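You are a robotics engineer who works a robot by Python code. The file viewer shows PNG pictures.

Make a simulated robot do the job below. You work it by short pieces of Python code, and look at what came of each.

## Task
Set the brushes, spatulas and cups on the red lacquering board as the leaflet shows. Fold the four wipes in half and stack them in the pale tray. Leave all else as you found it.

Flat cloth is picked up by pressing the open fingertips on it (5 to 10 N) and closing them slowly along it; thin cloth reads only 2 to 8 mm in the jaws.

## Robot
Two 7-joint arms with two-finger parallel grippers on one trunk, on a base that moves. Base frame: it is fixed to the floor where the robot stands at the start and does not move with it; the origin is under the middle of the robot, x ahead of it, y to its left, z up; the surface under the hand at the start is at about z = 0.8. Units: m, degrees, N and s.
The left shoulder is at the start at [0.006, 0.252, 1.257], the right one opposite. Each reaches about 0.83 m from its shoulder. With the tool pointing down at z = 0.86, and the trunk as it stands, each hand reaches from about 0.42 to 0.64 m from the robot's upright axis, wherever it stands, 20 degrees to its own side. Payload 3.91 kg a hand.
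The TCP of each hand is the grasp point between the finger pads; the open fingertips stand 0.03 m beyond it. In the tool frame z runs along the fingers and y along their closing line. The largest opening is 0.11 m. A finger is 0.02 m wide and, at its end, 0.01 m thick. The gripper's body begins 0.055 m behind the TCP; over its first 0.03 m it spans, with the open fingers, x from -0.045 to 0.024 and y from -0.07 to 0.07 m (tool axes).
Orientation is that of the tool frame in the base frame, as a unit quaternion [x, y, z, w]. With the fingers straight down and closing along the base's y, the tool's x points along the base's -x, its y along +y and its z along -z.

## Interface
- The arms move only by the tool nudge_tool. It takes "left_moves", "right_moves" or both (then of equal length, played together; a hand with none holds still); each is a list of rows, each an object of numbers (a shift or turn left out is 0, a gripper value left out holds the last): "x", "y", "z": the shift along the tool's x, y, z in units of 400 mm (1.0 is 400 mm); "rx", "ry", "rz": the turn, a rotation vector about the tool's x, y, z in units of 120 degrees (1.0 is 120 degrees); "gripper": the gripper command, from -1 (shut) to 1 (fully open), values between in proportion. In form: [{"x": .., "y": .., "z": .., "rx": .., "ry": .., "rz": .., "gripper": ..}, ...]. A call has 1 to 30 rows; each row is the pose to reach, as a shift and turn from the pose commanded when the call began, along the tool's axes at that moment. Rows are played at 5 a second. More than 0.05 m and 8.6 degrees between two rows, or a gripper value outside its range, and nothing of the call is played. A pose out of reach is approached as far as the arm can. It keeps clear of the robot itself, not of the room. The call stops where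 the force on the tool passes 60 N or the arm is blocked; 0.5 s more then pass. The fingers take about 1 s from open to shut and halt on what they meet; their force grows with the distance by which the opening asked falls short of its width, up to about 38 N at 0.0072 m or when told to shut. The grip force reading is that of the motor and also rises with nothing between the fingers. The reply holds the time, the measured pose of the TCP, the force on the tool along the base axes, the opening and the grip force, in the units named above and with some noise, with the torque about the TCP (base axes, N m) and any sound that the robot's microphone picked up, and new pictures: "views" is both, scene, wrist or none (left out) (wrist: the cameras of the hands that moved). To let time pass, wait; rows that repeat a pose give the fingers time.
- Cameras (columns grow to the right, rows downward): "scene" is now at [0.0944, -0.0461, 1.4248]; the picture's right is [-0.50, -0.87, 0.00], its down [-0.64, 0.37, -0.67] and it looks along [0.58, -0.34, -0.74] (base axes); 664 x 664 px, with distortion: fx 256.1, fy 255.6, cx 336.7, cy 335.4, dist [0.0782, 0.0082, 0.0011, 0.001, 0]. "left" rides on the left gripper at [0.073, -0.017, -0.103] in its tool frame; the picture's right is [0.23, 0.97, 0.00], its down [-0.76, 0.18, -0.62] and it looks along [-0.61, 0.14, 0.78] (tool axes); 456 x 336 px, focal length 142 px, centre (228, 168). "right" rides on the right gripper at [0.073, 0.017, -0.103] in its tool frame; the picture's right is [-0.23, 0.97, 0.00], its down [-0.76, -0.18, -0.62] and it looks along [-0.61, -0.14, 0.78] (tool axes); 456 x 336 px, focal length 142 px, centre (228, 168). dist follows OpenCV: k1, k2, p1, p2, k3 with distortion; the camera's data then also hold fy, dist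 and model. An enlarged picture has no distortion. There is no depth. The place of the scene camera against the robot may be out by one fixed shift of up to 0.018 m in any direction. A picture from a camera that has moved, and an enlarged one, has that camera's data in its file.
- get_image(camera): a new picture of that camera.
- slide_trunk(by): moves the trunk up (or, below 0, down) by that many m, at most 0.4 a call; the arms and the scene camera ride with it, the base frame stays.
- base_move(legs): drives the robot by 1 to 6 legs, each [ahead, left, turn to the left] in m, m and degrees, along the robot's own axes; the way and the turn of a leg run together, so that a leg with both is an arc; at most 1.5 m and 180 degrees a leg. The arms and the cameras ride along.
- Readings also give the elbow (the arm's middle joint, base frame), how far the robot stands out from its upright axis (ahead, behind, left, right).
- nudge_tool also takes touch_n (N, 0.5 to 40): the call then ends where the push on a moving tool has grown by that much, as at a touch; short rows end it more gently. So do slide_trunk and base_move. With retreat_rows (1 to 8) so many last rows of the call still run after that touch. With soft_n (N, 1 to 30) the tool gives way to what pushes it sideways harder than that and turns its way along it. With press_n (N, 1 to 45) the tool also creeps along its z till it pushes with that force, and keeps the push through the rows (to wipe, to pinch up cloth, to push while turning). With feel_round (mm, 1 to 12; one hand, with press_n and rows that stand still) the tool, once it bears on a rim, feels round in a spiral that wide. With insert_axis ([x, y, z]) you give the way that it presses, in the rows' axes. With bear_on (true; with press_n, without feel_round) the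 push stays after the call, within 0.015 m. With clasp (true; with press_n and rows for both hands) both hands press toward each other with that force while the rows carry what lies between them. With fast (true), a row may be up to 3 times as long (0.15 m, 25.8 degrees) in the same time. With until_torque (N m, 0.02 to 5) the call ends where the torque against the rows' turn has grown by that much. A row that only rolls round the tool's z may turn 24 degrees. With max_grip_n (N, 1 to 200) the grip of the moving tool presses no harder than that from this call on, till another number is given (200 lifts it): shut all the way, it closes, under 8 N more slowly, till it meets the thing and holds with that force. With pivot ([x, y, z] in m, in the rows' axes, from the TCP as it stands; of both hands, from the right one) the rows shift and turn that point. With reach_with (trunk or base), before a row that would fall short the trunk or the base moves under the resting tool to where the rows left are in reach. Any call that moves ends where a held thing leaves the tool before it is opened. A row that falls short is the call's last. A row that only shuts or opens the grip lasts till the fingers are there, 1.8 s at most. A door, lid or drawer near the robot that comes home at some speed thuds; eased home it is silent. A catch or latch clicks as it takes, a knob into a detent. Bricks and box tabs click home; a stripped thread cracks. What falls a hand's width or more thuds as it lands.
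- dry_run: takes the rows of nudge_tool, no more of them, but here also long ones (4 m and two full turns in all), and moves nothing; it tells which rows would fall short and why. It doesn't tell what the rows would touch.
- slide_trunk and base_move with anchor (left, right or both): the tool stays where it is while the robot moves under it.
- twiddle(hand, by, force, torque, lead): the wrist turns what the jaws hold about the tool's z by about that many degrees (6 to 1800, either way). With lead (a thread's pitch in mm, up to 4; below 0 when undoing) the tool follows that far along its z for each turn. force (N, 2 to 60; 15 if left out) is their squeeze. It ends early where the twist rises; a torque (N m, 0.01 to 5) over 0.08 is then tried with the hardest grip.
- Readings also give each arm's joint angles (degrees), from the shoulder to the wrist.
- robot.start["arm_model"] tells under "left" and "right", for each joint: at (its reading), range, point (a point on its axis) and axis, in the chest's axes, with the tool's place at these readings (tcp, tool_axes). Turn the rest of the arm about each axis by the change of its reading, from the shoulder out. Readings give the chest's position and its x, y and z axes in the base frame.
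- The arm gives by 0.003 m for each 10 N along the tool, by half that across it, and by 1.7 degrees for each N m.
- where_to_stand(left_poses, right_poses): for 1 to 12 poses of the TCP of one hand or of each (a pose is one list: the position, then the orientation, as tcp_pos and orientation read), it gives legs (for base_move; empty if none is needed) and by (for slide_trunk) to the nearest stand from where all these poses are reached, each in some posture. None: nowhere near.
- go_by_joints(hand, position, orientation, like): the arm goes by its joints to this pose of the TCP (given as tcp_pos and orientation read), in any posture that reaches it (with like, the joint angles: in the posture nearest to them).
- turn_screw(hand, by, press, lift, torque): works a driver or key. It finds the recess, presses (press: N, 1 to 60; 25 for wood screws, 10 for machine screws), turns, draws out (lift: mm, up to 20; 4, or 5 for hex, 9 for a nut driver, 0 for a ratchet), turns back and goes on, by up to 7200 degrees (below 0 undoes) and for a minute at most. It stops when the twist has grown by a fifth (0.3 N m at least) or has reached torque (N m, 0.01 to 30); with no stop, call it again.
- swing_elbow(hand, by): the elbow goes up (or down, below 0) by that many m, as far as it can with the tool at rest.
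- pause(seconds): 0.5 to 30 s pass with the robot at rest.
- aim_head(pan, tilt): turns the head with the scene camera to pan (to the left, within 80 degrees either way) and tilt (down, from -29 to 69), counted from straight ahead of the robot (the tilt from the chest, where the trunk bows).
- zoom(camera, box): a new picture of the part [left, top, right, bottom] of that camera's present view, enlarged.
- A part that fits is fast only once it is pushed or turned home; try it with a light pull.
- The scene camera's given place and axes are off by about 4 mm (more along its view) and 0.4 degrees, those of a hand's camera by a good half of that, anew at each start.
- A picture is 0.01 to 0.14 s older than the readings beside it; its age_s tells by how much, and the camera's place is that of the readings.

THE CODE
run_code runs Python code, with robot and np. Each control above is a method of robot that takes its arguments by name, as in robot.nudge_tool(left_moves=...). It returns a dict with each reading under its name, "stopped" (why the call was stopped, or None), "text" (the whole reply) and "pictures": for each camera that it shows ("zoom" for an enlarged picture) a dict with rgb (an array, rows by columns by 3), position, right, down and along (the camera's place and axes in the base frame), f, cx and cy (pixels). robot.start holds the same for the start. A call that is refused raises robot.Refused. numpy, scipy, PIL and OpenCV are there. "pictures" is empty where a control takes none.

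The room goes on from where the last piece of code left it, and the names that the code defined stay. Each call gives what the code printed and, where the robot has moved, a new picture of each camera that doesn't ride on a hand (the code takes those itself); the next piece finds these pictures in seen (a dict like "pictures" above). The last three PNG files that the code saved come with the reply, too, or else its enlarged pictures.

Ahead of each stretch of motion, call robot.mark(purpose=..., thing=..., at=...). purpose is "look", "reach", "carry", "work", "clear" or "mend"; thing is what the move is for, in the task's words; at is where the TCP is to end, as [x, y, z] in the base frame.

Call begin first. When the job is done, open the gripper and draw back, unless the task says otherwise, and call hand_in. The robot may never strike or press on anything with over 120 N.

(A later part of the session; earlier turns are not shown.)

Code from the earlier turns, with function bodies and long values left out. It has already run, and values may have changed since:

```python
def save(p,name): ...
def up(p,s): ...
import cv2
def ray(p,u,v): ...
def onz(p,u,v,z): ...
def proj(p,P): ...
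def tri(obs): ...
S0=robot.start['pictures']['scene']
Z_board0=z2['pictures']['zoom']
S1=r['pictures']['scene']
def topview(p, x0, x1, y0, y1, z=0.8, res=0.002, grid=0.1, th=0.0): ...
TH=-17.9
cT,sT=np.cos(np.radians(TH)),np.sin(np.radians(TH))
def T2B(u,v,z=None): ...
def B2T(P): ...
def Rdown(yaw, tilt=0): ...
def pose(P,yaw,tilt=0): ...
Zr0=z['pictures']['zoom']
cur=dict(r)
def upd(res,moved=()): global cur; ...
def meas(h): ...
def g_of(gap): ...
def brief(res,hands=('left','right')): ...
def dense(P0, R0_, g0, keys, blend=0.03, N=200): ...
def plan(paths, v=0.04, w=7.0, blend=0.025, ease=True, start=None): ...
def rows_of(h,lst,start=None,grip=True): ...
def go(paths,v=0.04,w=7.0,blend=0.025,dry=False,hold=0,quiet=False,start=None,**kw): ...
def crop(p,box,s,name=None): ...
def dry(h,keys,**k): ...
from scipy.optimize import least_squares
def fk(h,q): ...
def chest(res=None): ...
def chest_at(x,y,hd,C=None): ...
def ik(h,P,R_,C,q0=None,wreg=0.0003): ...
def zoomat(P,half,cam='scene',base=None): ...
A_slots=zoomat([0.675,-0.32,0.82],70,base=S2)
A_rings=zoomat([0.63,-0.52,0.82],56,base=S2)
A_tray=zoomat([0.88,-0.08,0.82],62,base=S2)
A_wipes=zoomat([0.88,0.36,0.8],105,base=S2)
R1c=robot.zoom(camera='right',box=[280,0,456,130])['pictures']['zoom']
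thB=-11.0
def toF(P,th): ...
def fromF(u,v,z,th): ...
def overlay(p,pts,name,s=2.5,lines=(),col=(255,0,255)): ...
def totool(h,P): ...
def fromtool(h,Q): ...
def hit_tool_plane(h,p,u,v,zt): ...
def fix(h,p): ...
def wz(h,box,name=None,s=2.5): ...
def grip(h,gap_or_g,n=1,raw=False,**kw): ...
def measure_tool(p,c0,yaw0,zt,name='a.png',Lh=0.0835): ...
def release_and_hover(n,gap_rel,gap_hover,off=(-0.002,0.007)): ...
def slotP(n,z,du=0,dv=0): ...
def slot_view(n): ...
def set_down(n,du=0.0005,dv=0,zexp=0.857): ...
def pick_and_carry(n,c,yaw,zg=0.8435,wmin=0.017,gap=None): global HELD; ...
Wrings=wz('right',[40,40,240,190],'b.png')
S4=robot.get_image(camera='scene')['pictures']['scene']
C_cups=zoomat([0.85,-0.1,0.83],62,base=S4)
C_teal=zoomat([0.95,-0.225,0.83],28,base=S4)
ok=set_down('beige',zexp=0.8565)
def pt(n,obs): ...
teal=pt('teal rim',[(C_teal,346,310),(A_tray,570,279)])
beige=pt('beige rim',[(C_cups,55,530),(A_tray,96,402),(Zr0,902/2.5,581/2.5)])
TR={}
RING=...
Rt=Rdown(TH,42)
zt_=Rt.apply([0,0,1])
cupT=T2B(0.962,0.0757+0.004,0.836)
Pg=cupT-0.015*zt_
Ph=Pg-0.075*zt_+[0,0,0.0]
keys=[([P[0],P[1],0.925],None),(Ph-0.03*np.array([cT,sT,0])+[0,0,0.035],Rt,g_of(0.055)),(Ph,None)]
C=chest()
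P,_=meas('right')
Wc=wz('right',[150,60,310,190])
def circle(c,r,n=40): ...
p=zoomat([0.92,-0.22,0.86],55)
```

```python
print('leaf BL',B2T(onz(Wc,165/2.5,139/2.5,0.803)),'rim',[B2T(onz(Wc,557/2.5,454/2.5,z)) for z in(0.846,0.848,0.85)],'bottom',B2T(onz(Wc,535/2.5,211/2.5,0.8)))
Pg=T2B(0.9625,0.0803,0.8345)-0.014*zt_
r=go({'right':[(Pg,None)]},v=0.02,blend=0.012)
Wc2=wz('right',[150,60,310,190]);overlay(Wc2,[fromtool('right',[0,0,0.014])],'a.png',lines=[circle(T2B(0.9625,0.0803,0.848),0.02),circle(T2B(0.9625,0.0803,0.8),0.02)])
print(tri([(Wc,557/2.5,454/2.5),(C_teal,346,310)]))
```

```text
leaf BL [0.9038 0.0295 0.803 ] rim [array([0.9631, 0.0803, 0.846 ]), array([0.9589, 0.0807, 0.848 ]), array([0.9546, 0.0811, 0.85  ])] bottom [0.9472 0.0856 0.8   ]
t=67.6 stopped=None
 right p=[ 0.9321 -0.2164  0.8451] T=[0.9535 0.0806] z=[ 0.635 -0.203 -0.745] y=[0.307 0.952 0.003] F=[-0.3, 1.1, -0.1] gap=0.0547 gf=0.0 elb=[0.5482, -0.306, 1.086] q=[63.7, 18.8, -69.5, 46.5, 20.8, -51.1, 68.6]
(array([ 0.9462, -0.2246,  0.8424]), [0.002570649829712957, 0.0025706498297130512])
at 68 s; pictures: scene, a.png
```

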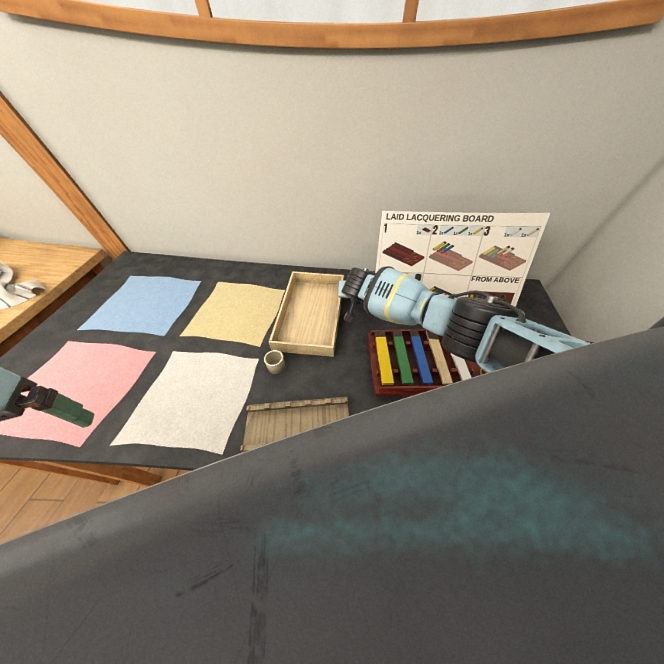

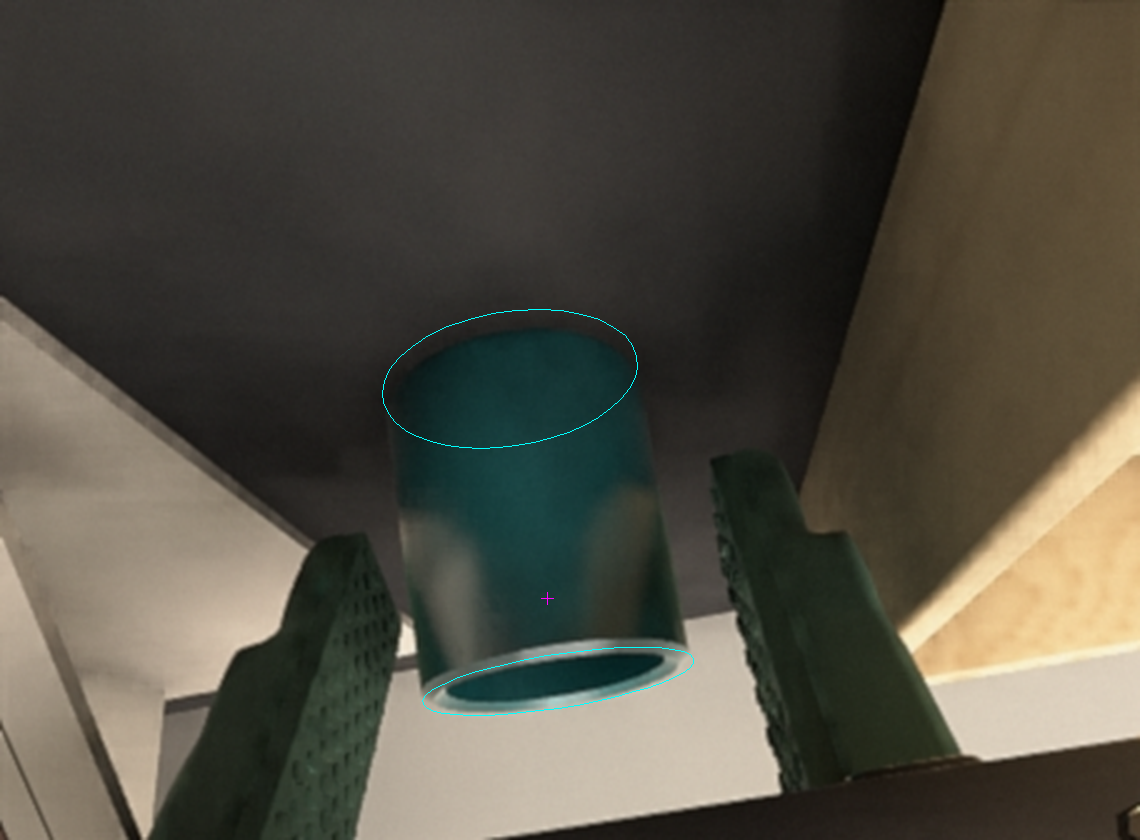

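```python
X,e=tri([(Wc,557/2.5,454/2.5),(Wc2,556/2.5,676/2.5)]);print(B2T(X),e)
HELD='teal cup'
r=grip('right',-1,raw=True,max_grip_n=20)
P,R_=meas('right')
base_in_tool=R_.inv().apply(np.array([X[0],X[1],0.8])-P);print(base_in_tool)
Rp=Rdown(-25,42)
def cup_pose(n,h,Rp,off=(0,0)): return RING[n]+[off[0],off[1],h]-Rp.apply(base_in_tool)
Pp=cup_pose('teal',0.03,Rp)
keys=[(P+[0,0,0.04]-0.015*np.array([cT,sT,0]),None),(T2B(0.83,0.04,0.94),None),(Pp+[0,0.03,0.045],Rp),(Pp,None)]
res=go({'right':keys},v=0.04,blend=0.02,dry=True)
if 0.035<r['right_finger_gap']<0.042 and 'every row' in res['text']:
    robot.mark(purpose='carry',thing=HELD,at=[float(x) for x in cup_pose('teal',0,Rp)])
    r=go({'right':keys},v=0.04,blend=0.02);print('elbowT',B2T(r['right_elbow']))
    Wr=wz('right',[150,60,310,190])
    overlay(Wr,[],'a.png',lines=[circle(RING['teal']+[0,0,0.01],0.0267),circle(fromtool('right',base_in_tool),0.02),circle(fromtool('right',base_in_tool)+[0,0,X[2]-0.8],0.02)])
```

```text
[0.9612 0.0804 0.8469] [7.121299345482931e-05, 7.121299345474454e-05]
t=68.8 stopped=None
 right p=[ 0.932  -0.2173  0.8455] T=[0.9537 0.0797] z=[ 0.636 -0.203 -0.745] y=[0.308 0.951 0.004] F=[-0.3, 1.2, 2.9] gap=0.0395 gf=17.7 elb=[0.5479, -0.307, 1.086] q=[63.6, 18.9, -69.5, 46.6, 20.7, -51.1, 68.6]
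[0.0247 0.0005 0.0389]
rows 17 every row is in reach
t=72.7 stopped=None
 right p=[ 0.6072 -0.5418  0.8914] T=[ 0.7443 -0.3289] z=[ 0.608 -0.277 -0.744] y=[0.419 0.908 0.004] F=[0.0, 1.3, -0.5] gap=0.0395 gf=17.9 elb=[0.3051, -0.582, 1.2601] q=[32.7, 94.7, -74.4, 114.4, 4.8, -39.3, 109.9]
elbowT [ 0.4692 -0.4601  1.2601]
at 73 s; pictures: scene, a.png
```

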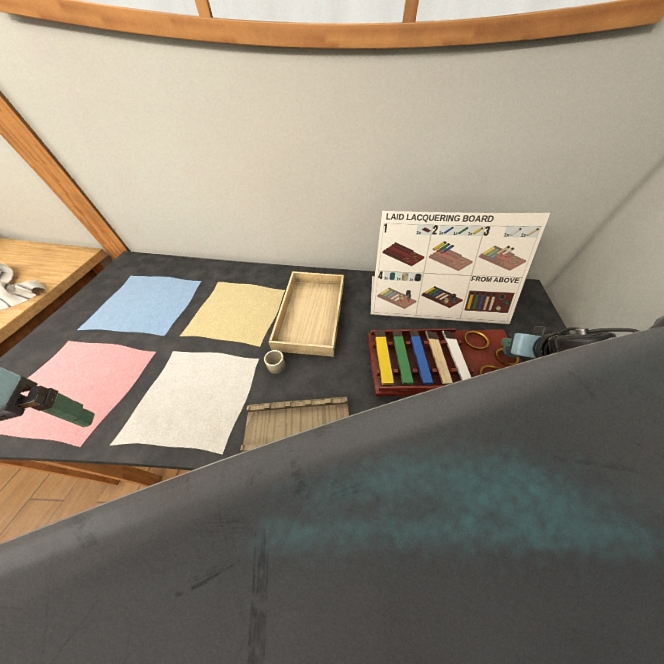

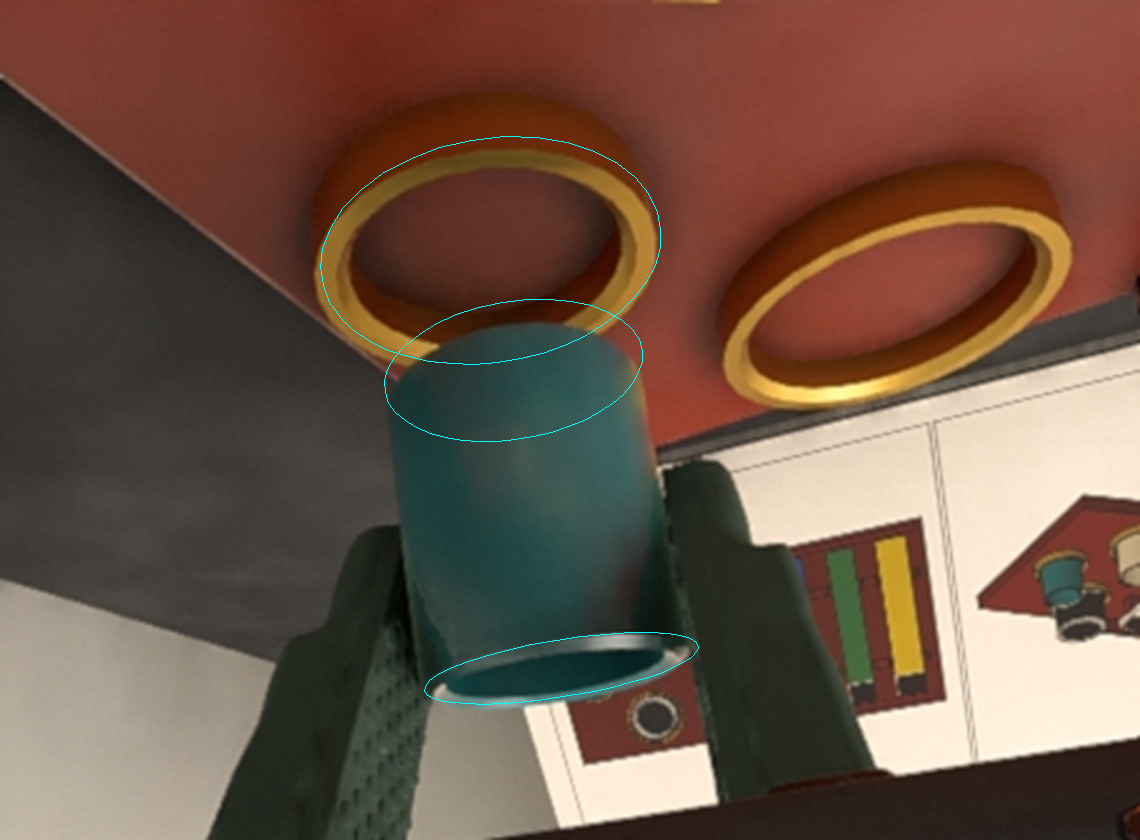

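```python
def fit_ring(p,c0,r0,z,sector=None):
    # outer edge of the bright gold top, radial search in the plane z
    A=cv2.GaussianBlur(p['rgb'].astype(np.float32),(0,0),0.6);G=A[...,1]-0.8*A[...,2]
    pts=[]
    for a in np.radians(np.arange(0,360,6)):
        rs=np.arange(r0-0.009,r0+0.008,0.0001)
        Pw=np.stack([c0[0]+rs*np.cos(a),c0[1]+rs*np.sin(a),np.full_like(rs,z)],1);uv=(proj(p,Pw)-0.5).astype(np.float32)
        if uv.min()<1 or uv[:,0].max()>A.shape[1]-2 or uv[:,1].max()>A.shape[0]-2: continue
        g=cv2.remap(G,uv[None,:,0],uv[None,:,1],cv2.INTER_LINEAR)[0];red=cv2.remap(A[...,0]-A[...,1],uv[None,:,0],uv[None,:,1],cv2.INTER_LINEAR)[0]
        i=int(g.argmax())
        if g[i]<55 or red[i]<10: continue
        lo=g[i:].min();j=i
        while j<len(g)-1 and g[j]>(g[i]+lo)/2:j+=1
        pts.append(Pw[j,:2])
    pts=np.array(pts)
    s=least_squares(lambda x:np.linalg.norm(pts-x[:2],axis=1)-x[2],[c0[0],c0[1],r0],loss='cauchy',f_scale=0.0003)
    return s.x,len(pts),np.median(abs(s.fun))
for z in(0.825,0.827,0.829,0.831):
    a=fit_ring(Wr,RING['teal'],0.0267,z);b=fit_ring(Wr,RING['black'],0.0317,z)
    print(z,a,b,np.linalg.norm(a[0][:2]-b[0][:2]),'d teal',a[0][:2]-RING['teal'][:2])
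for z in(0.825,0.827,0.829):
    o=[fit_ring(Wrings,RING[n],r_,z) for n,r_ in(('teal',.0267),('black',.0317),('beige',.0317))];print('Wrings',z,[x[0] for x in o],np.linalg.norm(o[0][0][:2]-o[2][0][:2]))
o=[fit_ring(A_rings,RING[n]+[0.004,-0.003,0],r_,0.829) for n,r_ in(('teal',.0267),('black',.0317),('beige',.0317))];print('scene',[x[0] for x in o],np.linalg.norm(o[0][0][:2]-o[2][0][:2]),np.linalg.norm(o[0][0][:2]-o[1][0][:2]))
```

```text
0.825 (array([ 0.6174, -0.5481,  0.0278]), 42, np.float64(0.0001004552094057698)) (array([ 0.6875, -0.5015,  0.0328]), 58, np.float64(0.00014067895304287203)) 0.08411057230119832 d teal [ 0.0036 -0.0035]
0.827 (array([ 0.6151, -0.5466,  0.0272]), 42, np.float64(9.910855370200665e-05)) (array([ 0.6841, -0.501 ,  0.0324]), 58, np.float64(0.0002199206355537886)) 0.08270544671601451 d teal [ 0.0012 -0.0019]
0.829 (array([ 0.6127, -0.545 ,  0.0266]), 41, np.float64(8.271808851107246e-05)) (array([ 0.6803, -0.5004,  0.0317]), 58, np.float64(0.00022564319657913945)) 0.08098188086662655 d teal [-0.0011 -0.0004]
0.831 (array([ 0.6104, -0.5435,  0.0261]), 40, np.float64(8.692142625842114e-05)) (array([ 0.6765, -0.4998,  0.031 ]), 60, np.float64(0.00024993508469260163)) 0.07926157416953436 d teal [-0.0035  0.0011]
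Wrings 0.825 [array([ 0.6147, -0.5462,  0.0272]), array([ 0.6831, -0.501 ,  0.0321]), array([ 0.5693, -0.4778,  0.0322])] 0.08202408938940246
Wrings 0.827 [array([ 0.6143, -0.5442,  0.0269]), array([ 0.6817, -0.4996,  0.0316]), array([ 0.5694, -0.4767,  0.0318])] 0.08104466527298765
Wrings 0.829 [array([ 0.6138, -0.5422,  0.0266]), array([ 0.6803, -0.4982,  0.0312]), array([ 0.5695, -0.4755,  0.0314])] 0.08005117272443933
scene [array([ 0.6163, -0.5468,  0.0268]), array([ 0.6842, -0.502 ,  0.0318]), array([ 0.5709, -0.4787,  0.0317])] 0.08181110896476215 0.08136713307875983
at 73 s; pictures: none, as the robot has not moved
```

```python
off=(-0.0005,-0.0008)
r=go({'right':[(cup_pose('teal',0.016,Rp,off),Rp),(cup_pose('teal',-0.005,Rp,off),None)]},v=[0.008,0.005],blend=0,touch_n=4)
print('cup base z',fromtool('right',base_in_tool))
Wr2=wz('right',[150,60,310,190],'a.png')
```

```text
t=74.8 stopped=stopped in row 6 (right hand): the force on the tool changed by as much as was asked; the commanded pose now lies on the row's line, as far along as the tool got
 right p=[ 0.6064 -0.5433  0.8623] T=[ 0.744  -0.3306] z=[ 0.605 -0.29  -0.742] y=[ 0.426  0.904 -0.005] F=[-0.2, 1.0, -0.1] gap=0.0395 gf=17.9 elb=[0.3138, -0.5811, 1.239] q=[31.4, 90.8, -75.5, 110.6, 0.8, -39.9, 112.9]
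cup base z [ 0.6135 -0.5463  0.8168]
at 75 s; pictures: scene, a.png
```

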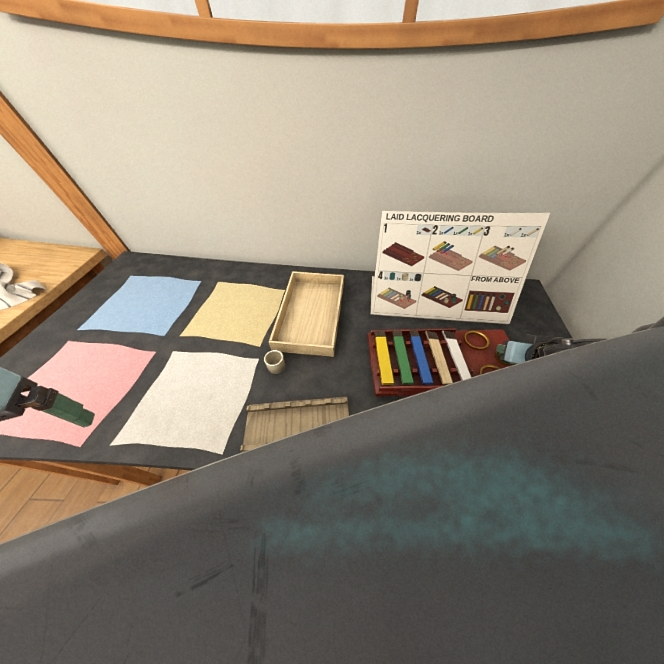

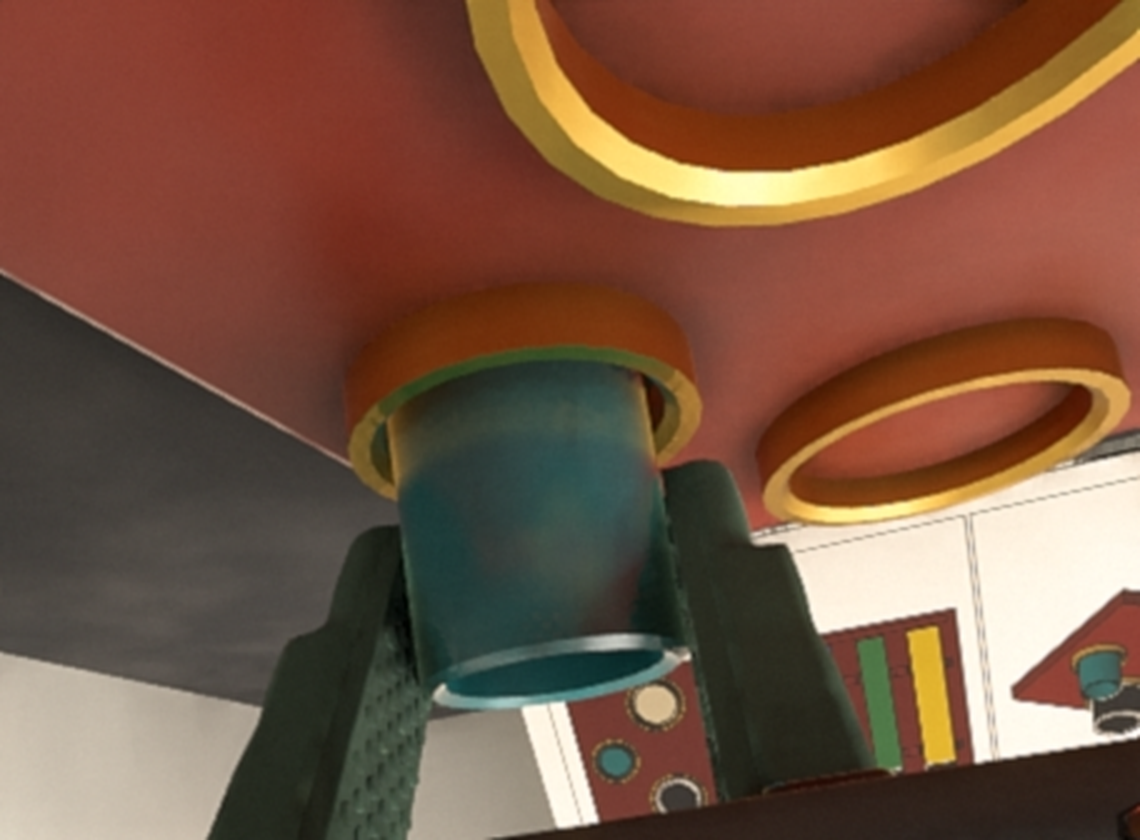

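```python
P,R_=meas('right');zt_=R_.apply([0,0,1])
cb=np.array([0.4995,-0.2385,0.85])
keys=[(P-0.03*zt_+[0,0,0.035],None),([0.53,-0.30,0.94],Rdown(-11,0),g_of(0.075)),([cb[0],cb[1],0.905],None)]
res=go({'right':keys},v=0.04,blend=0.02,dry=True)
if 'every row' in res['text']:
    robot.mark(purpose='clear',thing='teal cup',at=[float(x) for x in keys[0][0]])
    grip('right',0.060)
    robot.mark(purpose='reach',thing='black cup',at=[float(x) for x in cb])
    r=go({'right':keys},v=0.04,blend=0.02)
    Wc=wz('right',[150,60,310,190])
    overlay(Wc,[],'a.png',lines=[circle([cb[0],cb[1],0.847],0.025),circle([cb[0],cb[1],0.80],0.025)])
```

```text
rows 12 every row is in reach
t=75.3 stopped=None
 right p=[ 0.6064 -0.5432  0.8623] T=[ 0.744  -0.3305] z=[ 0.605 -0.29  -0.742] y=[ 0.426  0.904 -0.005] F=[-0.3, 1.2, -0.1] gap=0.0595 gf=0.0 elb=[0.3139, -0.5808, 1.238] q=[31.4, 90.7, -75.5, 110.6, 0.7, -39.9, 112.9]
t=78.1 stopped=None
 right p=[ 0.4989 -0.2385  0.9056] T=[ 0.5481 -0.0736] z=[-0.002 -0.004 -1.   ] y=[ 0.191  0.982 -0.004] F=[0.3, 0.1, 0.2] gap=0.0754 gf=0.1 elb=[0.3899, -0.5259, 1.1151] q=[37.0, 63.3, -61.6, 138.5, 53.6, -89.9, 84.8]
at 78 s; pictures: scene, a.png
```

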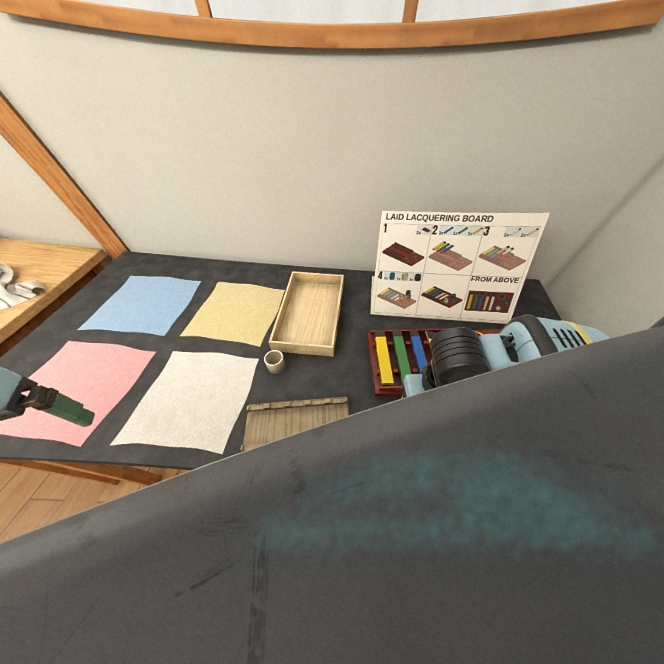

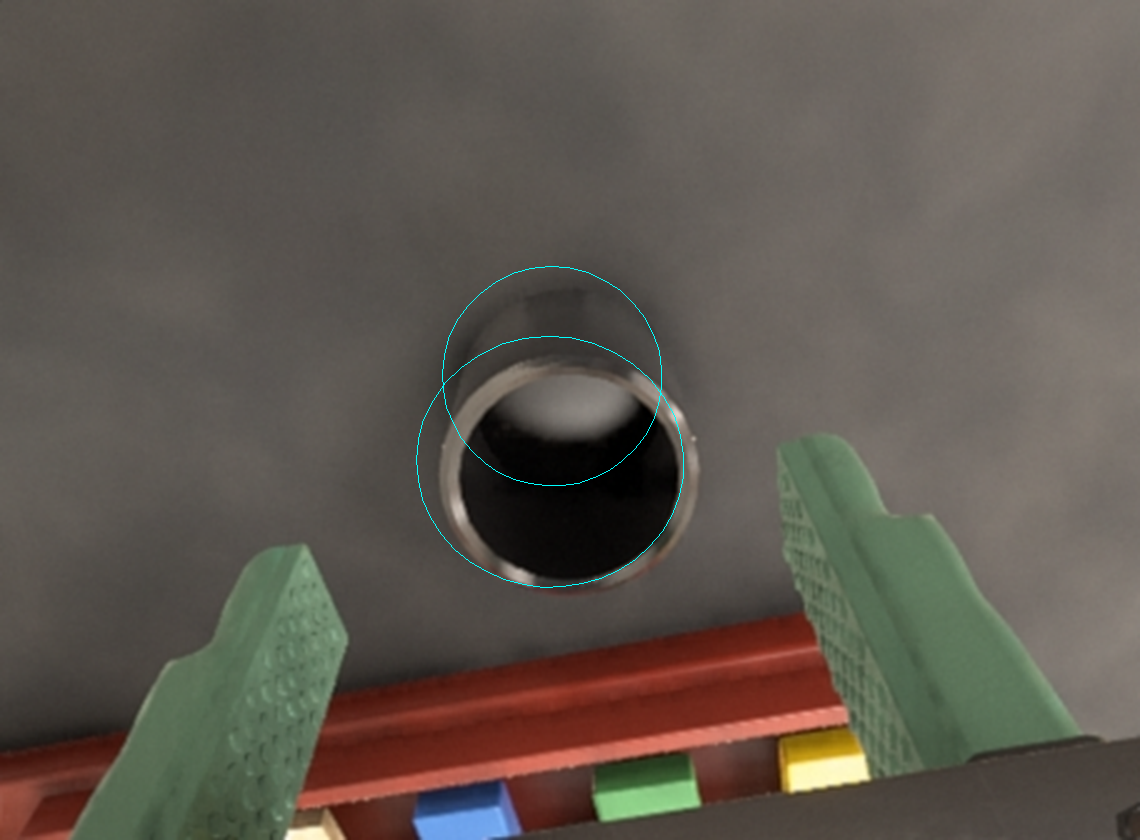

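```python
def rim_center(p,pts,z):
    Q=np.array([onz(p,u/2.5,v/2.5,z)[:2] for u,v in pts])
    s=least_squares(lambda x:np.linalg.norm(Q-x[:2],axis=1)-x[2],[*Q.mean(0),0.025]);return s.x
pts=[(440,480),(699,466),(565,357),(575,592),(478,388),(660,558)]
for z in(0.843,0.847):print(z,rim_center(Wc,pts,z))
c=rim_center(Wc,pts,0.845)
r=go({'right':[([c[0],c[1],0.885],None),([c[0],c[1],0.85],None)]},v=0.025,blend=0.01)
r=grip('right',-1,raw=True,max_grip_n=20);HELD='black cup'
Wc2=wz('right',[150,60,310,190])
P,R_=meas('right')
overlay(Wc2,[],'a.png',lines=[circle([P[0],P[1],0.845],0.025),circle([P[0],P[1],0.80],0.025)])
```

```text
0.843 [ 0.5047 -0.2369  0.0248]
0.847 [ 0.503  -0.2362  0.0242]
t=79.3 stopped=None
 right p=[ 0.5043 -0.2368  0.8493] T=[ 0.5527 -0.0703] z=[-0.002 -0.002 -1.   ] y=[ 0.191  0.982 -0.002] F=[0.3, -0.1, 0.2] gap=0.0754 gf=0.0 elb=[0.384, -0.5159, 1.092] q=[32.8, 60.1, -64.7, 130.5, 46.6, -84.0, 81.8]
t=81.1 stopped=None
 right p=[ 0.5042 -0.2367  0.8494] T=[ 0.5525 -0.0703] z=[-0.002  0.    -1.   ] y=[ 0.191  0.982 -0.   ] F=[0.2, -0.2, 0.5] gap=0.0473 gf=18.6 elb=[0.384, -0.5159, 1.092] q=[32.8, 60.1, -64.7, 130.5, 46.6, -84.0, 81.8]
at 81 s; pictures: scene, a.png
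```

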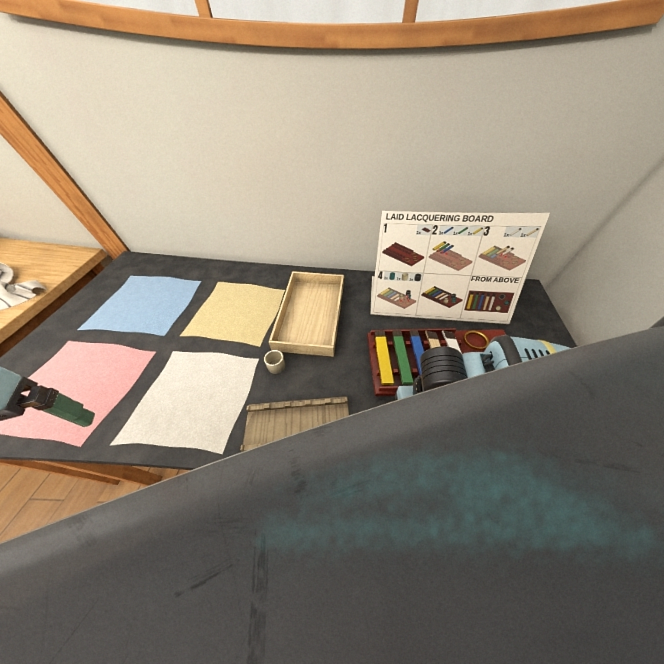

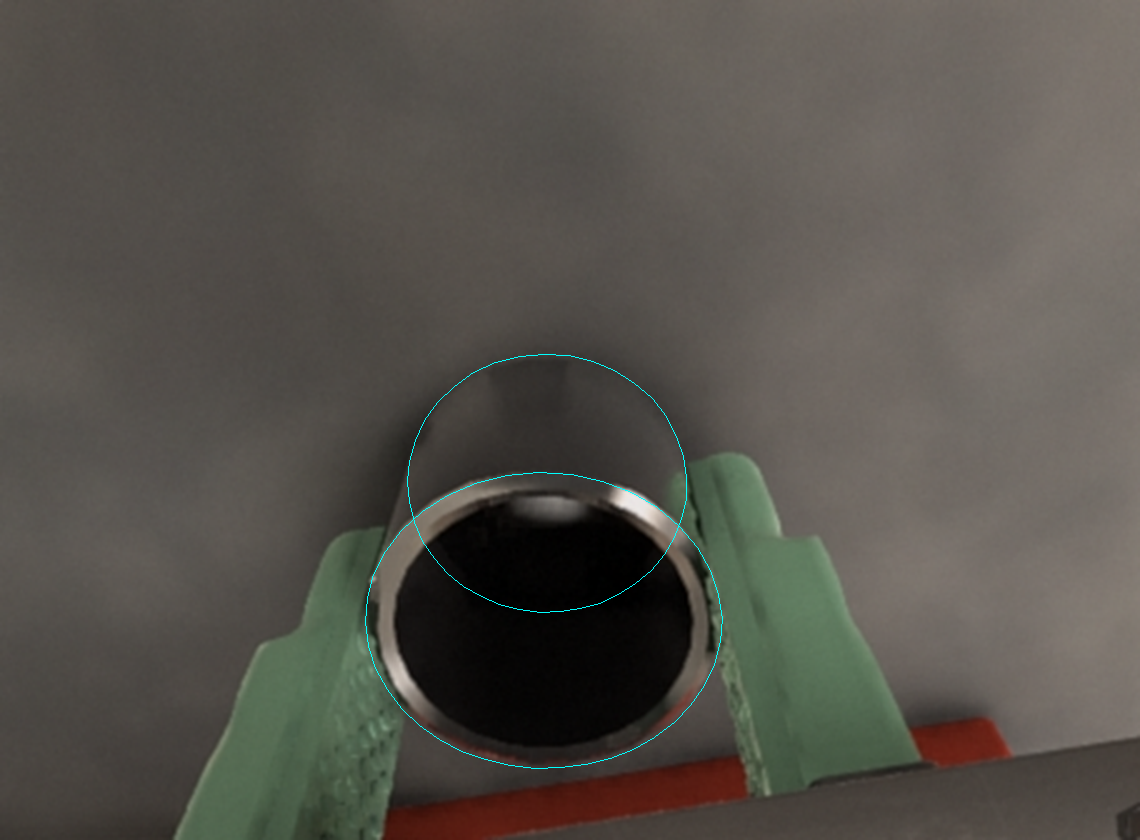

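```python
P,R_=meas('right');base_in_tool=R_.inv().apply([0,0,0.8-P[2]])
Rp=Rdown(-14)
Pp=cup_pose('black',0.032,Rp)
robot.mark(purpose='carry',thing=HELD,at=[float(x) for x in cup_pose('black',0,Rp)])
r=go({'right':[([P[0],P[1],0.935],None),(Pp+[-0.005,0.015,0.04],Rp),(Pp,None)]},v=0.04,blend=0.02);print('elbowT',B2T(r['right_elbow']))
Wr=wz('right',[120,10,340,190])
overlay(Wr,[],'a.png',lines=[circle(RING[n]+[0,0,0.0105],r_) for n,r_ in(('teal',.0267),('black',.0317),('beige',.0317))]+[circle(fromtool('right',base_in_tool),0.024)])
for z in(0.826,0.828,0.83):
    o=[fit_ring(Wr,RING[n],r_,z) for n,r_ in(('black',.0317),('beige',.0317))];print(z,o,o[0][0][:2]-RING['black'][:2],o[1][0][:2]-RING['beige'][:2])
```

```text
t=84.2 stopped=None
 right p=[ 0.6809 -0.5003  0.8994] T=[ 0.8017 -0.2668] z=[ 0.006  0.001 -1.   ] y=[0.244 0.97  0.003] F=[0.2, 0.3, -0.8] gap=0.0473 gf=18.4 elb=[0.386, -0.5489, 1.1701] q=[44.9, 71.7, -52.0, 85.2, 76.3, -75.9, 29.2]
elbowT [ 0.536  -0.4037  1.1701]
0.826 [(array([ 0.6826, -0.5011,  0.032 ]), 34, np.float64(4.917979784859611e-05)), (array([ 0.5695, -0.4781,  0.0319]), 24, np.float64(3.7035045459720556e-05))] [ 0.001  -0.0009] [ 0.0003 -0.0012]
0.828 [(array([ 0.6818, -0.5007,  0.0317]), 33, np.float64(4.8386792064841755e-05)), (array([ 0.57  , -0.478 ,  0.0315]), 24, np.float64(5.748584526357389e-05))] [ 0.0002 -0.0005] [ 0.0009 -0.001 ]
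0.83 [(array([ 0.6811, -0.5003,  0.0313]), 34, np.float64(6.189416733840339e-05)), (array([ 0.5705, -0.4778,  0.0312]), 23, np.float64(5.633829626854395e-05))] [-0.0005 -0.0001] [ 0.0014 -0.0009]
at 84 s; pictures: scene, a.png
```

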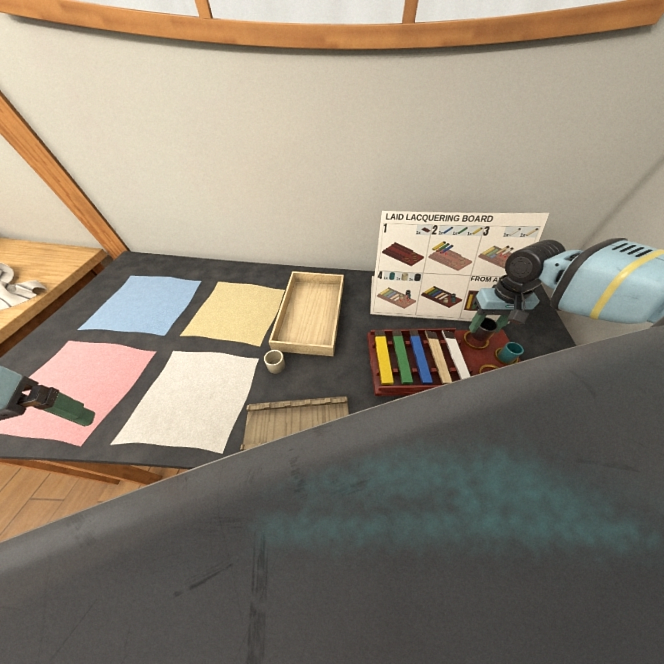

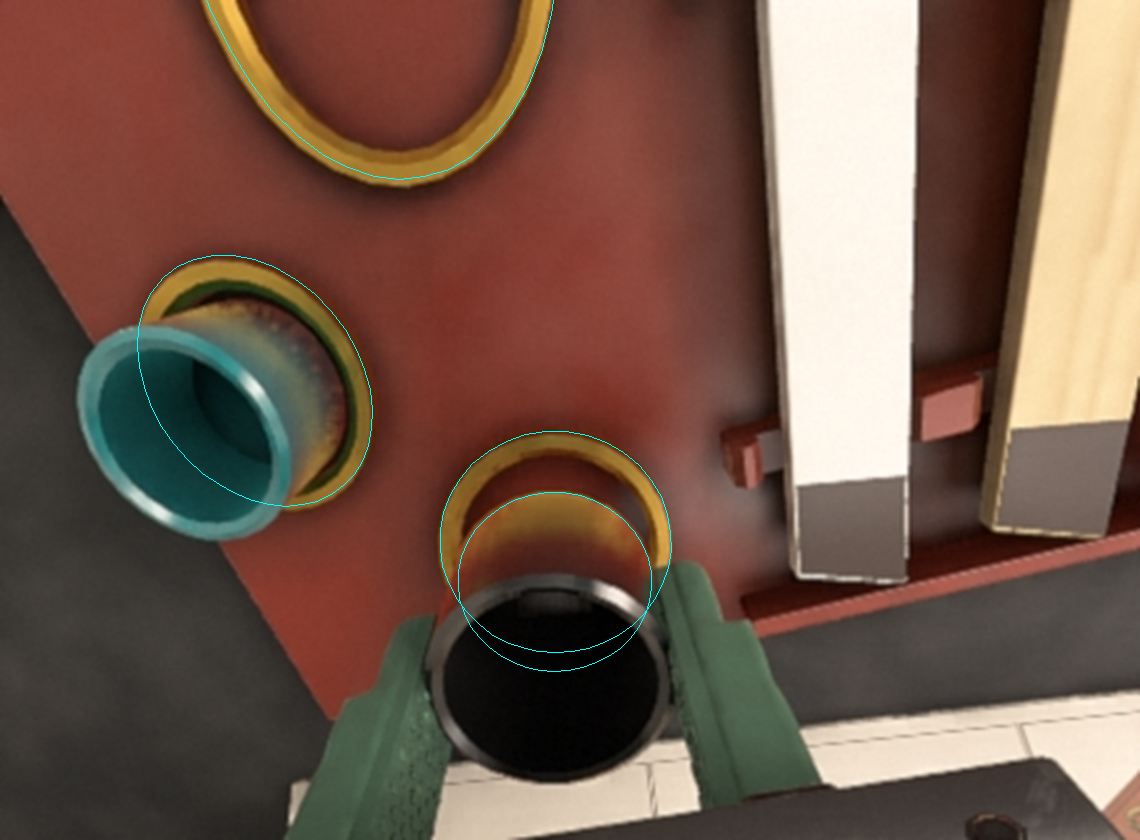

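```python
off=(0.0002,-0.0005)
r=go({'right':[(cup_pose('black',0.016,Rp,off),Rp),(cup_pose('black',-0.005,Rp,off),None)]},v=[0.008,0.005],blend=0,touch_n=4)
zb=fromtool('right',base_in_tool)[2];print('cup base z',zb)
if zb<0.8195:
    P,R_=meas('right');cb=np.array([0.7335,0.0705,0.85])
    keys=[([P[0],P[1],0.94],None),([cb[0]-0.005,cb[1]-0.04,0.94],Rdown(-5),g_of(0.072)),([cb[0],cb[1],0.905],None)]
    res=go({'right':keys+[(cb,None)]},v=0.045,blend=0.02,dry=True)
    if 'every row' in res['text']:
        robot.mark(purpose='clear',thing='black cup',at=[float(x) for x in keys[0][0]])
        grip('right',0.062)
        robot.mark(purpose='reach',thing='beige cup',at=[float(x) for x in cb])
        r=go({'right':keys},v=0.045,blend=0.02)
        Wc=wz('right',[150,60,310,190])
        overlay(Wc,[],'a.png',lines=[circle([cb[0],cb[1],0.845],0.024),circle([cb[0],cb[1],0.80],0.024)])
```

```text
t=86.3 stopped=stopped in row 7 (right hand): the force on the tool changed by as much as was asked; the commanded pose now lies on the row's line, as far along as the tool got
 right p=[ 0.6826 -0.5001  0.8677] T=[ 0.8033 -0.2661] z=[-0.004  0.002 -1.   ] y=[0.234 0.972 0.002] F=[-0.1, 0.1, 0.2] gap=0.0473 gf=18.6 elb=[0.3929, -0.541, 1.1531] q=[43.3, 68.6, -52.8, 81.0, 74.9, -73.5, 27.2]
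cup base z 0.8183001932614663
rows 18 every row is in reach
t=86.9 stopped=None
 right p=[ 0.6826 -0.5     0.8677] T=[ 0.8032 -0.266 ] z=[-0.004  0.002 -1.   ] y=[0.234 0.972 0.002] F=[0.2, 0.2, 0.0] gap=0.0623 gf=0.1 elb=[0.3929, -0.541, 1.1531] q=[43.3, 68.6, -52.8, 81.0, 74.9, -73.5, 27.2]
t=90.8 stopped=None
 right p=[0.7347 0.07   0.9036] T=[0.6776 0.2924] z=[ 0.004 -0.002 -1.   ] y=[ 0.094  0.996 -0.002] F=[0.1, -0.2, 0.2] gap=0.0714 gf=0.1 elb=[0.5528, -0.179, 1.1029] q=[67.2, -3.0, -67.3, 57.1, 51.8, -91.7, 63.9]
at 91 s; pictures: scene, a.png
```

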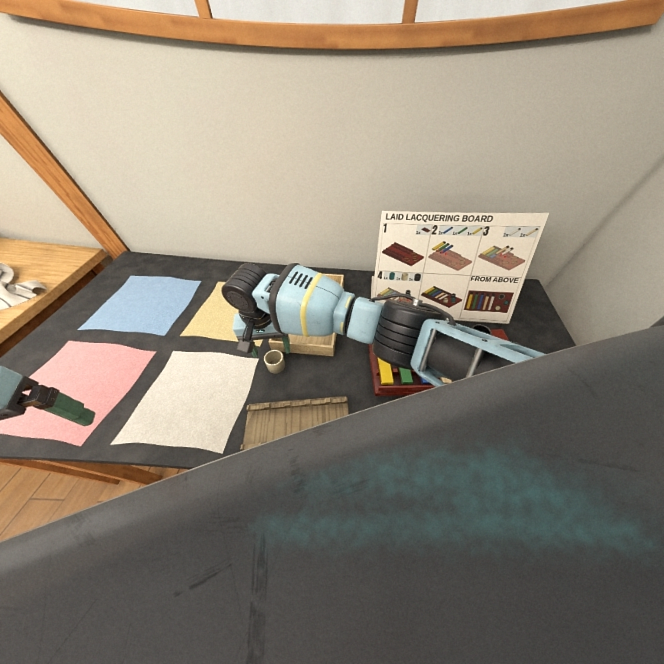

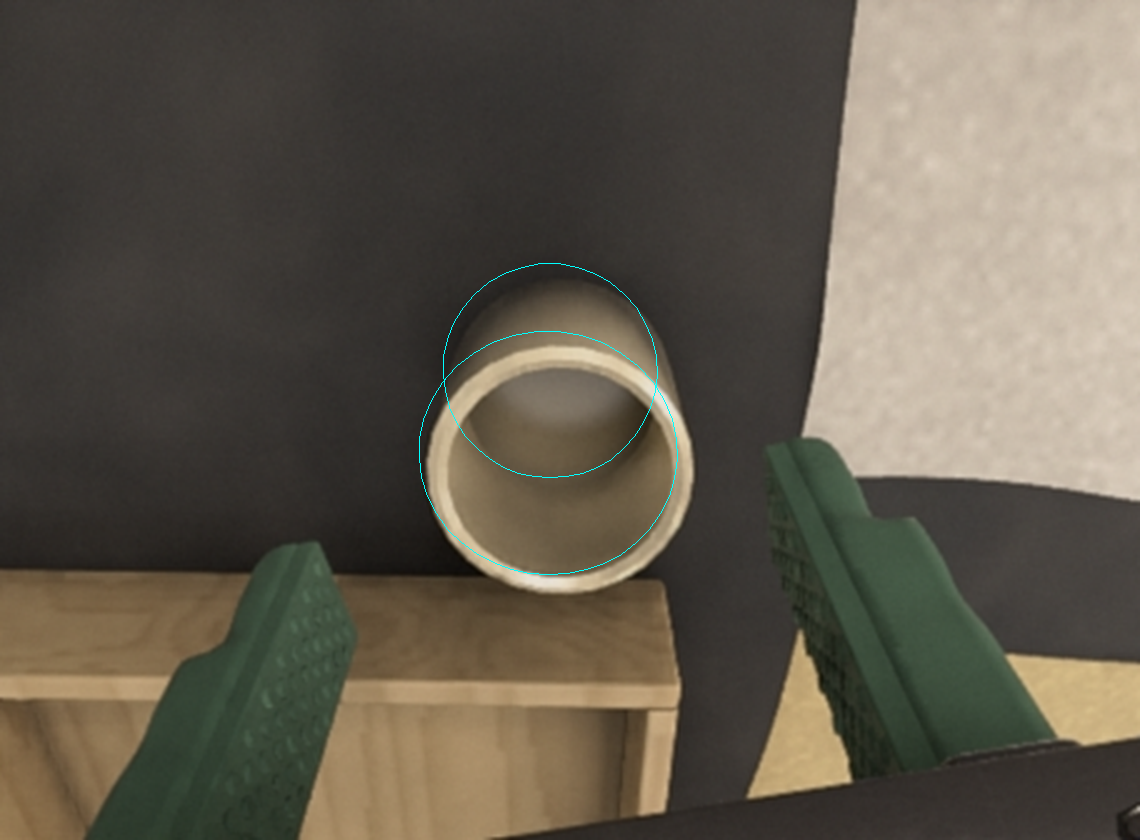

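```python
pts=[(426,472),(694,468),(560,346),(560,594),(463,385),(655,557)]
for z in(0.845,0.848):print(z,rim_center(Wc,pts,z))
c=rim_center(Wc,pts,0.848)
Wtray=wz('right',[120,90,340,190])
r=go({'right':[([c[0],c[1],0.885],None),([c[0],c[1],0.85],None)]},v=0.025,blend=0.01)
r=grip('right',-1,raw=True,max_grip_n=20);HELD='beige cup'
Wc2=wz('right',[150,60,310,190])
P,R_=meas('right')
overlay(Wc2,[],'b.png',lines=[circle([P[0],P[1],0.848],0.0245),circle([P[0],P[1],0.80],0.0245)])
if 0.044<r['right_finger_gap']<0.052:
    base_in_tool=R_.inv().apply([0,0,0.8-P[2]])
    Rp=Rdown(-12)
    Pp=cup_pose('beige',0.032,Rp,(0.0006,-0.0006))
    robot.mark(purpose='carry',thing=HELD,at=[float(x) for x in cup_pose('beige',0,Rp)])
    r=go({'right':[([P[0]-0.005,P[1],0.935],None),(Pp+[0.0,0.02,0.04],Rp),(Pp,None)]},v=0.04,blend=0.02);print('elbowT',B2T(r['right_elbow']))
    Wr=wz('right',[150,60,310,190])
    overlay(Wr,[],'a.png',lines=[circle(RING[n]+[0,0,0.0105],r_) for n,r_ in(('teal',.0267),('black',.0317),('beige',.0317))]+[circle(fromtool('right',base_in_tool),0.024)])
    for z in(0.826,0.828,0.83):
        o=fit_ring(Wr,RING['beige'],.0317,z);print(z,o,o[0][:2]-RING['beige'][:2])
```

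```text
0.845 [0.7375 0.0715 0.0251]
0.848 [0.7362 0.0719 0.0246]
t=92.0 stopped=None
 right p=[0.7359 0.072  0.8494] T=[0.6781 0.2947] z=[ 0.002 -0.004 -1.   ] y=[ 0.094  0.996 -0.004] F=[0.0, 0.2, 0.1] gap=0.0714 gf=0.1 elb=[0.5401, -0.1612, 1.0898] q=[64.3, -6.4, -68.4, 47.1, 49.5, -84.3, 59.7]
t=93.5 stopped=None
 right p=[0.7358 0.0721 0.8492] T=[0.678  0.2948] z=[ 0.002 -0.004 -1.   ] y=[ 0.094  0.996 -0.004] F=[0.4, 0.3, 0.1] gap=0.0496 gf=18.1 elb=[0.5401, -0.1612, 1.0898] q=[64.3, -6.4, -68.4, 47.1, 49.4, -84.3, 59.7]
t=97.7 stopped=None
 right p=[ 0.5722 -0.4787  0.898 ] T=[ 0.6916 -0.2797] z=[-0.002 -0.002 -1.   ] y=[ 0.203  0.979 -0.002] F=[0.2, 0.2, -0.7] gap=0.0496 gf=18.8 elb=[0.3239, -0.5792, 1.241] q=[31.7, 89.6, -55.0, 109.9, 78.1, -61.4, 40.1]
elbowT [ 0.4862 -0.4516  1.241 ]
0.826 (array([ 0.5693, -0.4777,  0.032 ]), 44, np.float64(5.832126706115451e-05)) [ 0.0002 -0.0007]
0.828 (array([ 0.5686, -0.4773,  0.0316]), 43, np.float64(7.204771529646659e-05)) [-0.0006 -0.0004]
0.83 (array([ 0.5679, -0.477 ,  0.0313]), 42, np.float64(5.740068906228725e-05)) [-0.0013 -0.    ]
at 98 s; pictures: scene, b.png, a.png
```

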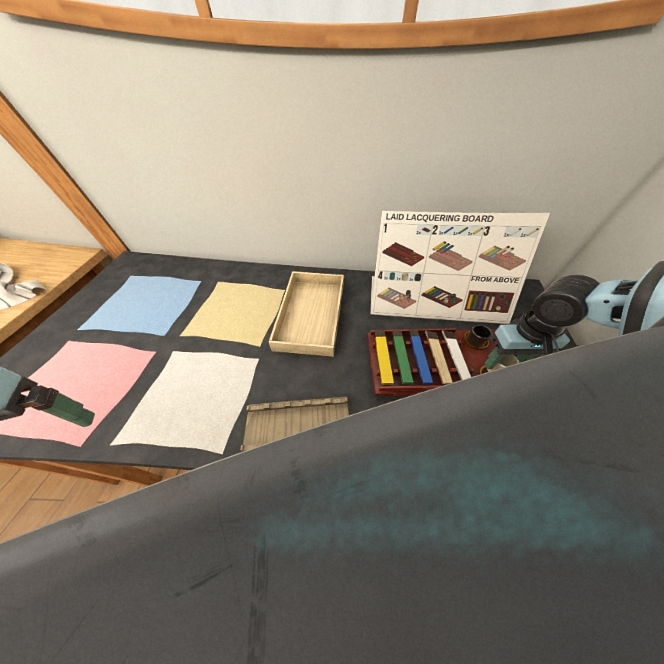

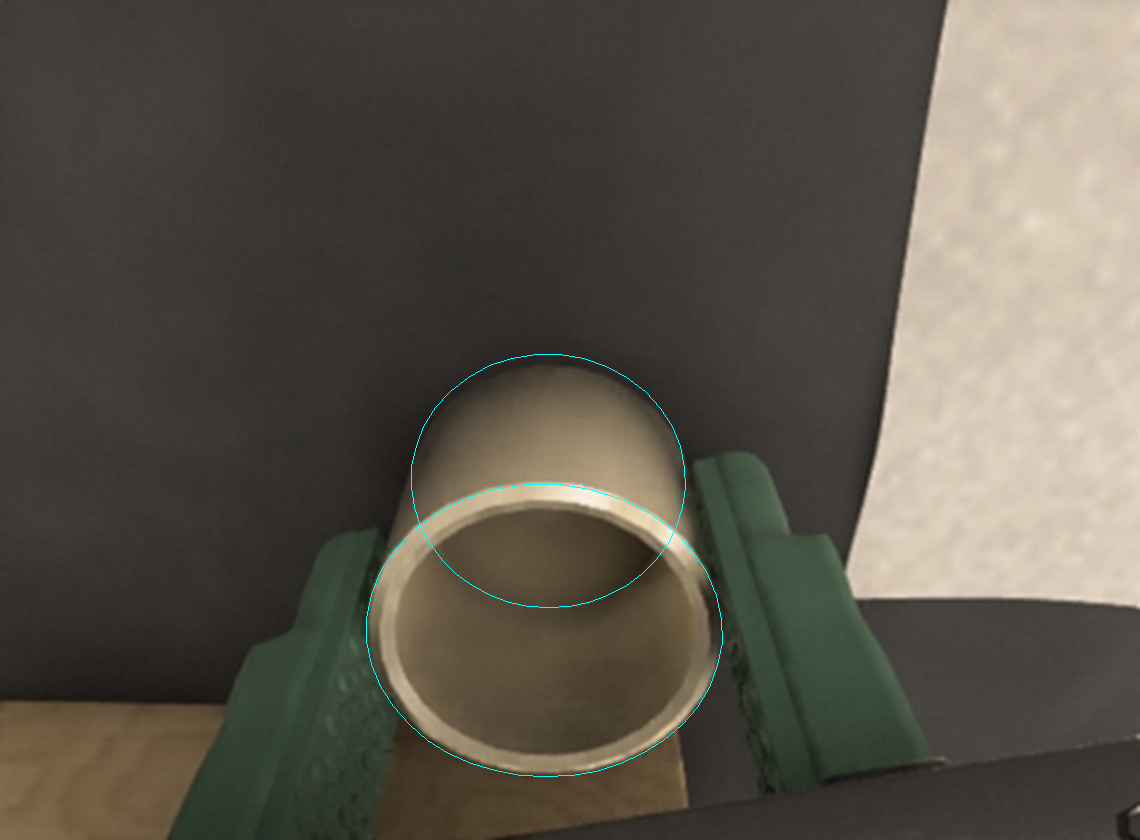

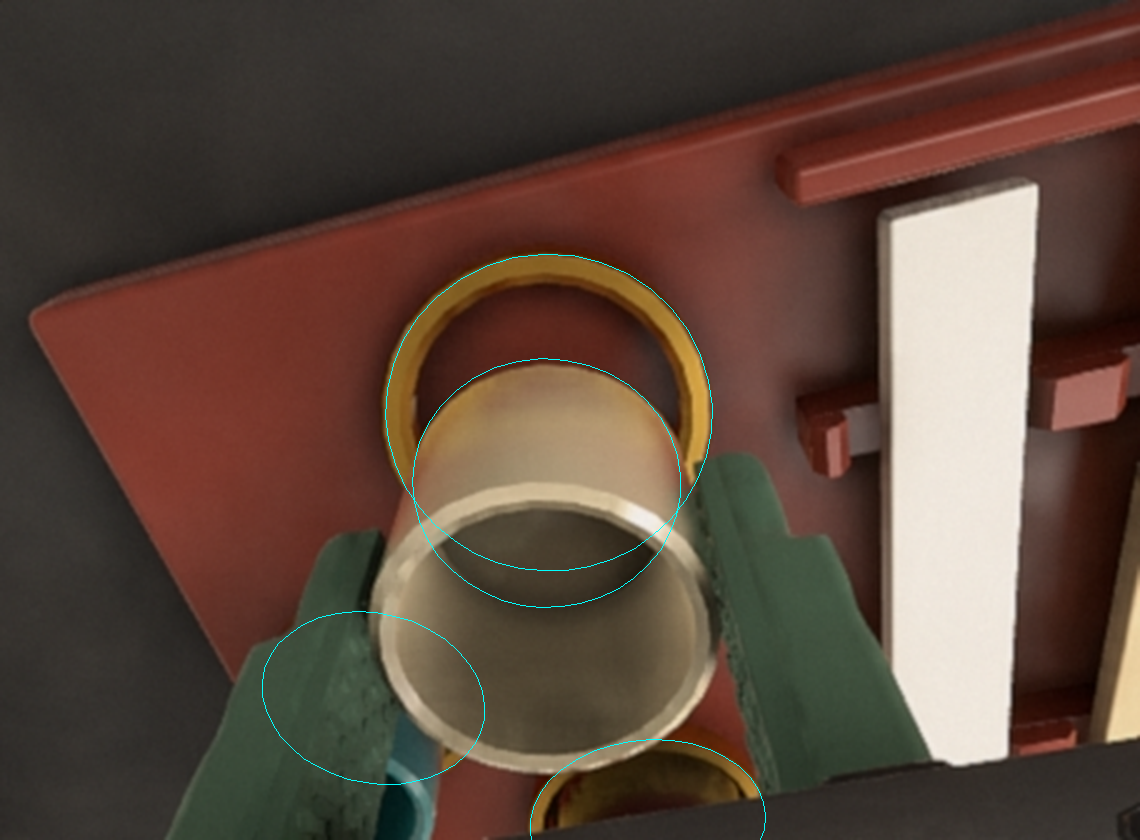

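```python
off=(-0.0004,-0.0005)
r=go({'right':[(cup_pose('beige',0.016,Rp,off),Rp),(cup_pose('beige',-0.005,Rp,off),None)]},v=[0.008,0.005],blend=0,touch_n=4)
zb=fromtool('right',base_in_tool)[2];print('cup base z',zb)
if zb<0.8195:
    P,R_=meas('right')
    robot.mark(purpose='clear',thing='beige cup',at=[float(P[0]),float(P[1]),0.95])
    grip('right',0.063)
S5=robot.get_image(camera='scene')['pictures']['scene']
D_w=robot.zoom(camera='scene',box=[0,190,360,550])['pictures']['zoom']
topview(D_w,0.40,1.08,0.10,0.95,z=0.801,res=0.00075,grid=0.05,th=TH).save('a.png')
topview(A_wipes,0.40,1.08,0.10,0.95,z=0.801,res=0.00075,grid=0.05,th=TH).save('b.png')
print(Wtray['rgb'].shape); up(Wtray,2.5).save('c.png')
```

```text
t=99.8 stopped=stopped in row 6 (right hand): the force on the tool changed by as much as was asked; the commanded pose now lies on the row's line, as far along as the tool got
 right p=[ 0.5686 -0.477   0.8662] T=[ 0.6877 -0.2791] z=[-0.    -0.002 -1.   ] y=[ 0.209  0.978 -0.002] F=[0.1, 0.1, 0.2] gap=0.0496 gf=18.2 elb=[0.3292, -0.5769, 1.2229] q=[29.6, 86.6, -56.5, 107.4, 74.9, -58.6, 41.3]
cup base z 0.8170001858542749
t=100.5 stopped=None
 right p=[ 0.5687 -0.4769  0.8662] T=[ 0.6878 -0.279 ] z=[-0.    -0.002 -1.   ] y=[ 0.209  0.978 -0.002] F=[0.2, 0.1, 0.2] gap=0.0635 gf=0.1 elb=[0.3292, -0.5769, 1.2229] q=[29.6, 86.6, -56.5, 107.4, 74.9, -58.6, 41.3]
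(336, 456, 3)
at 100 s; pictures: scene, a.png, b.png, c.png
```

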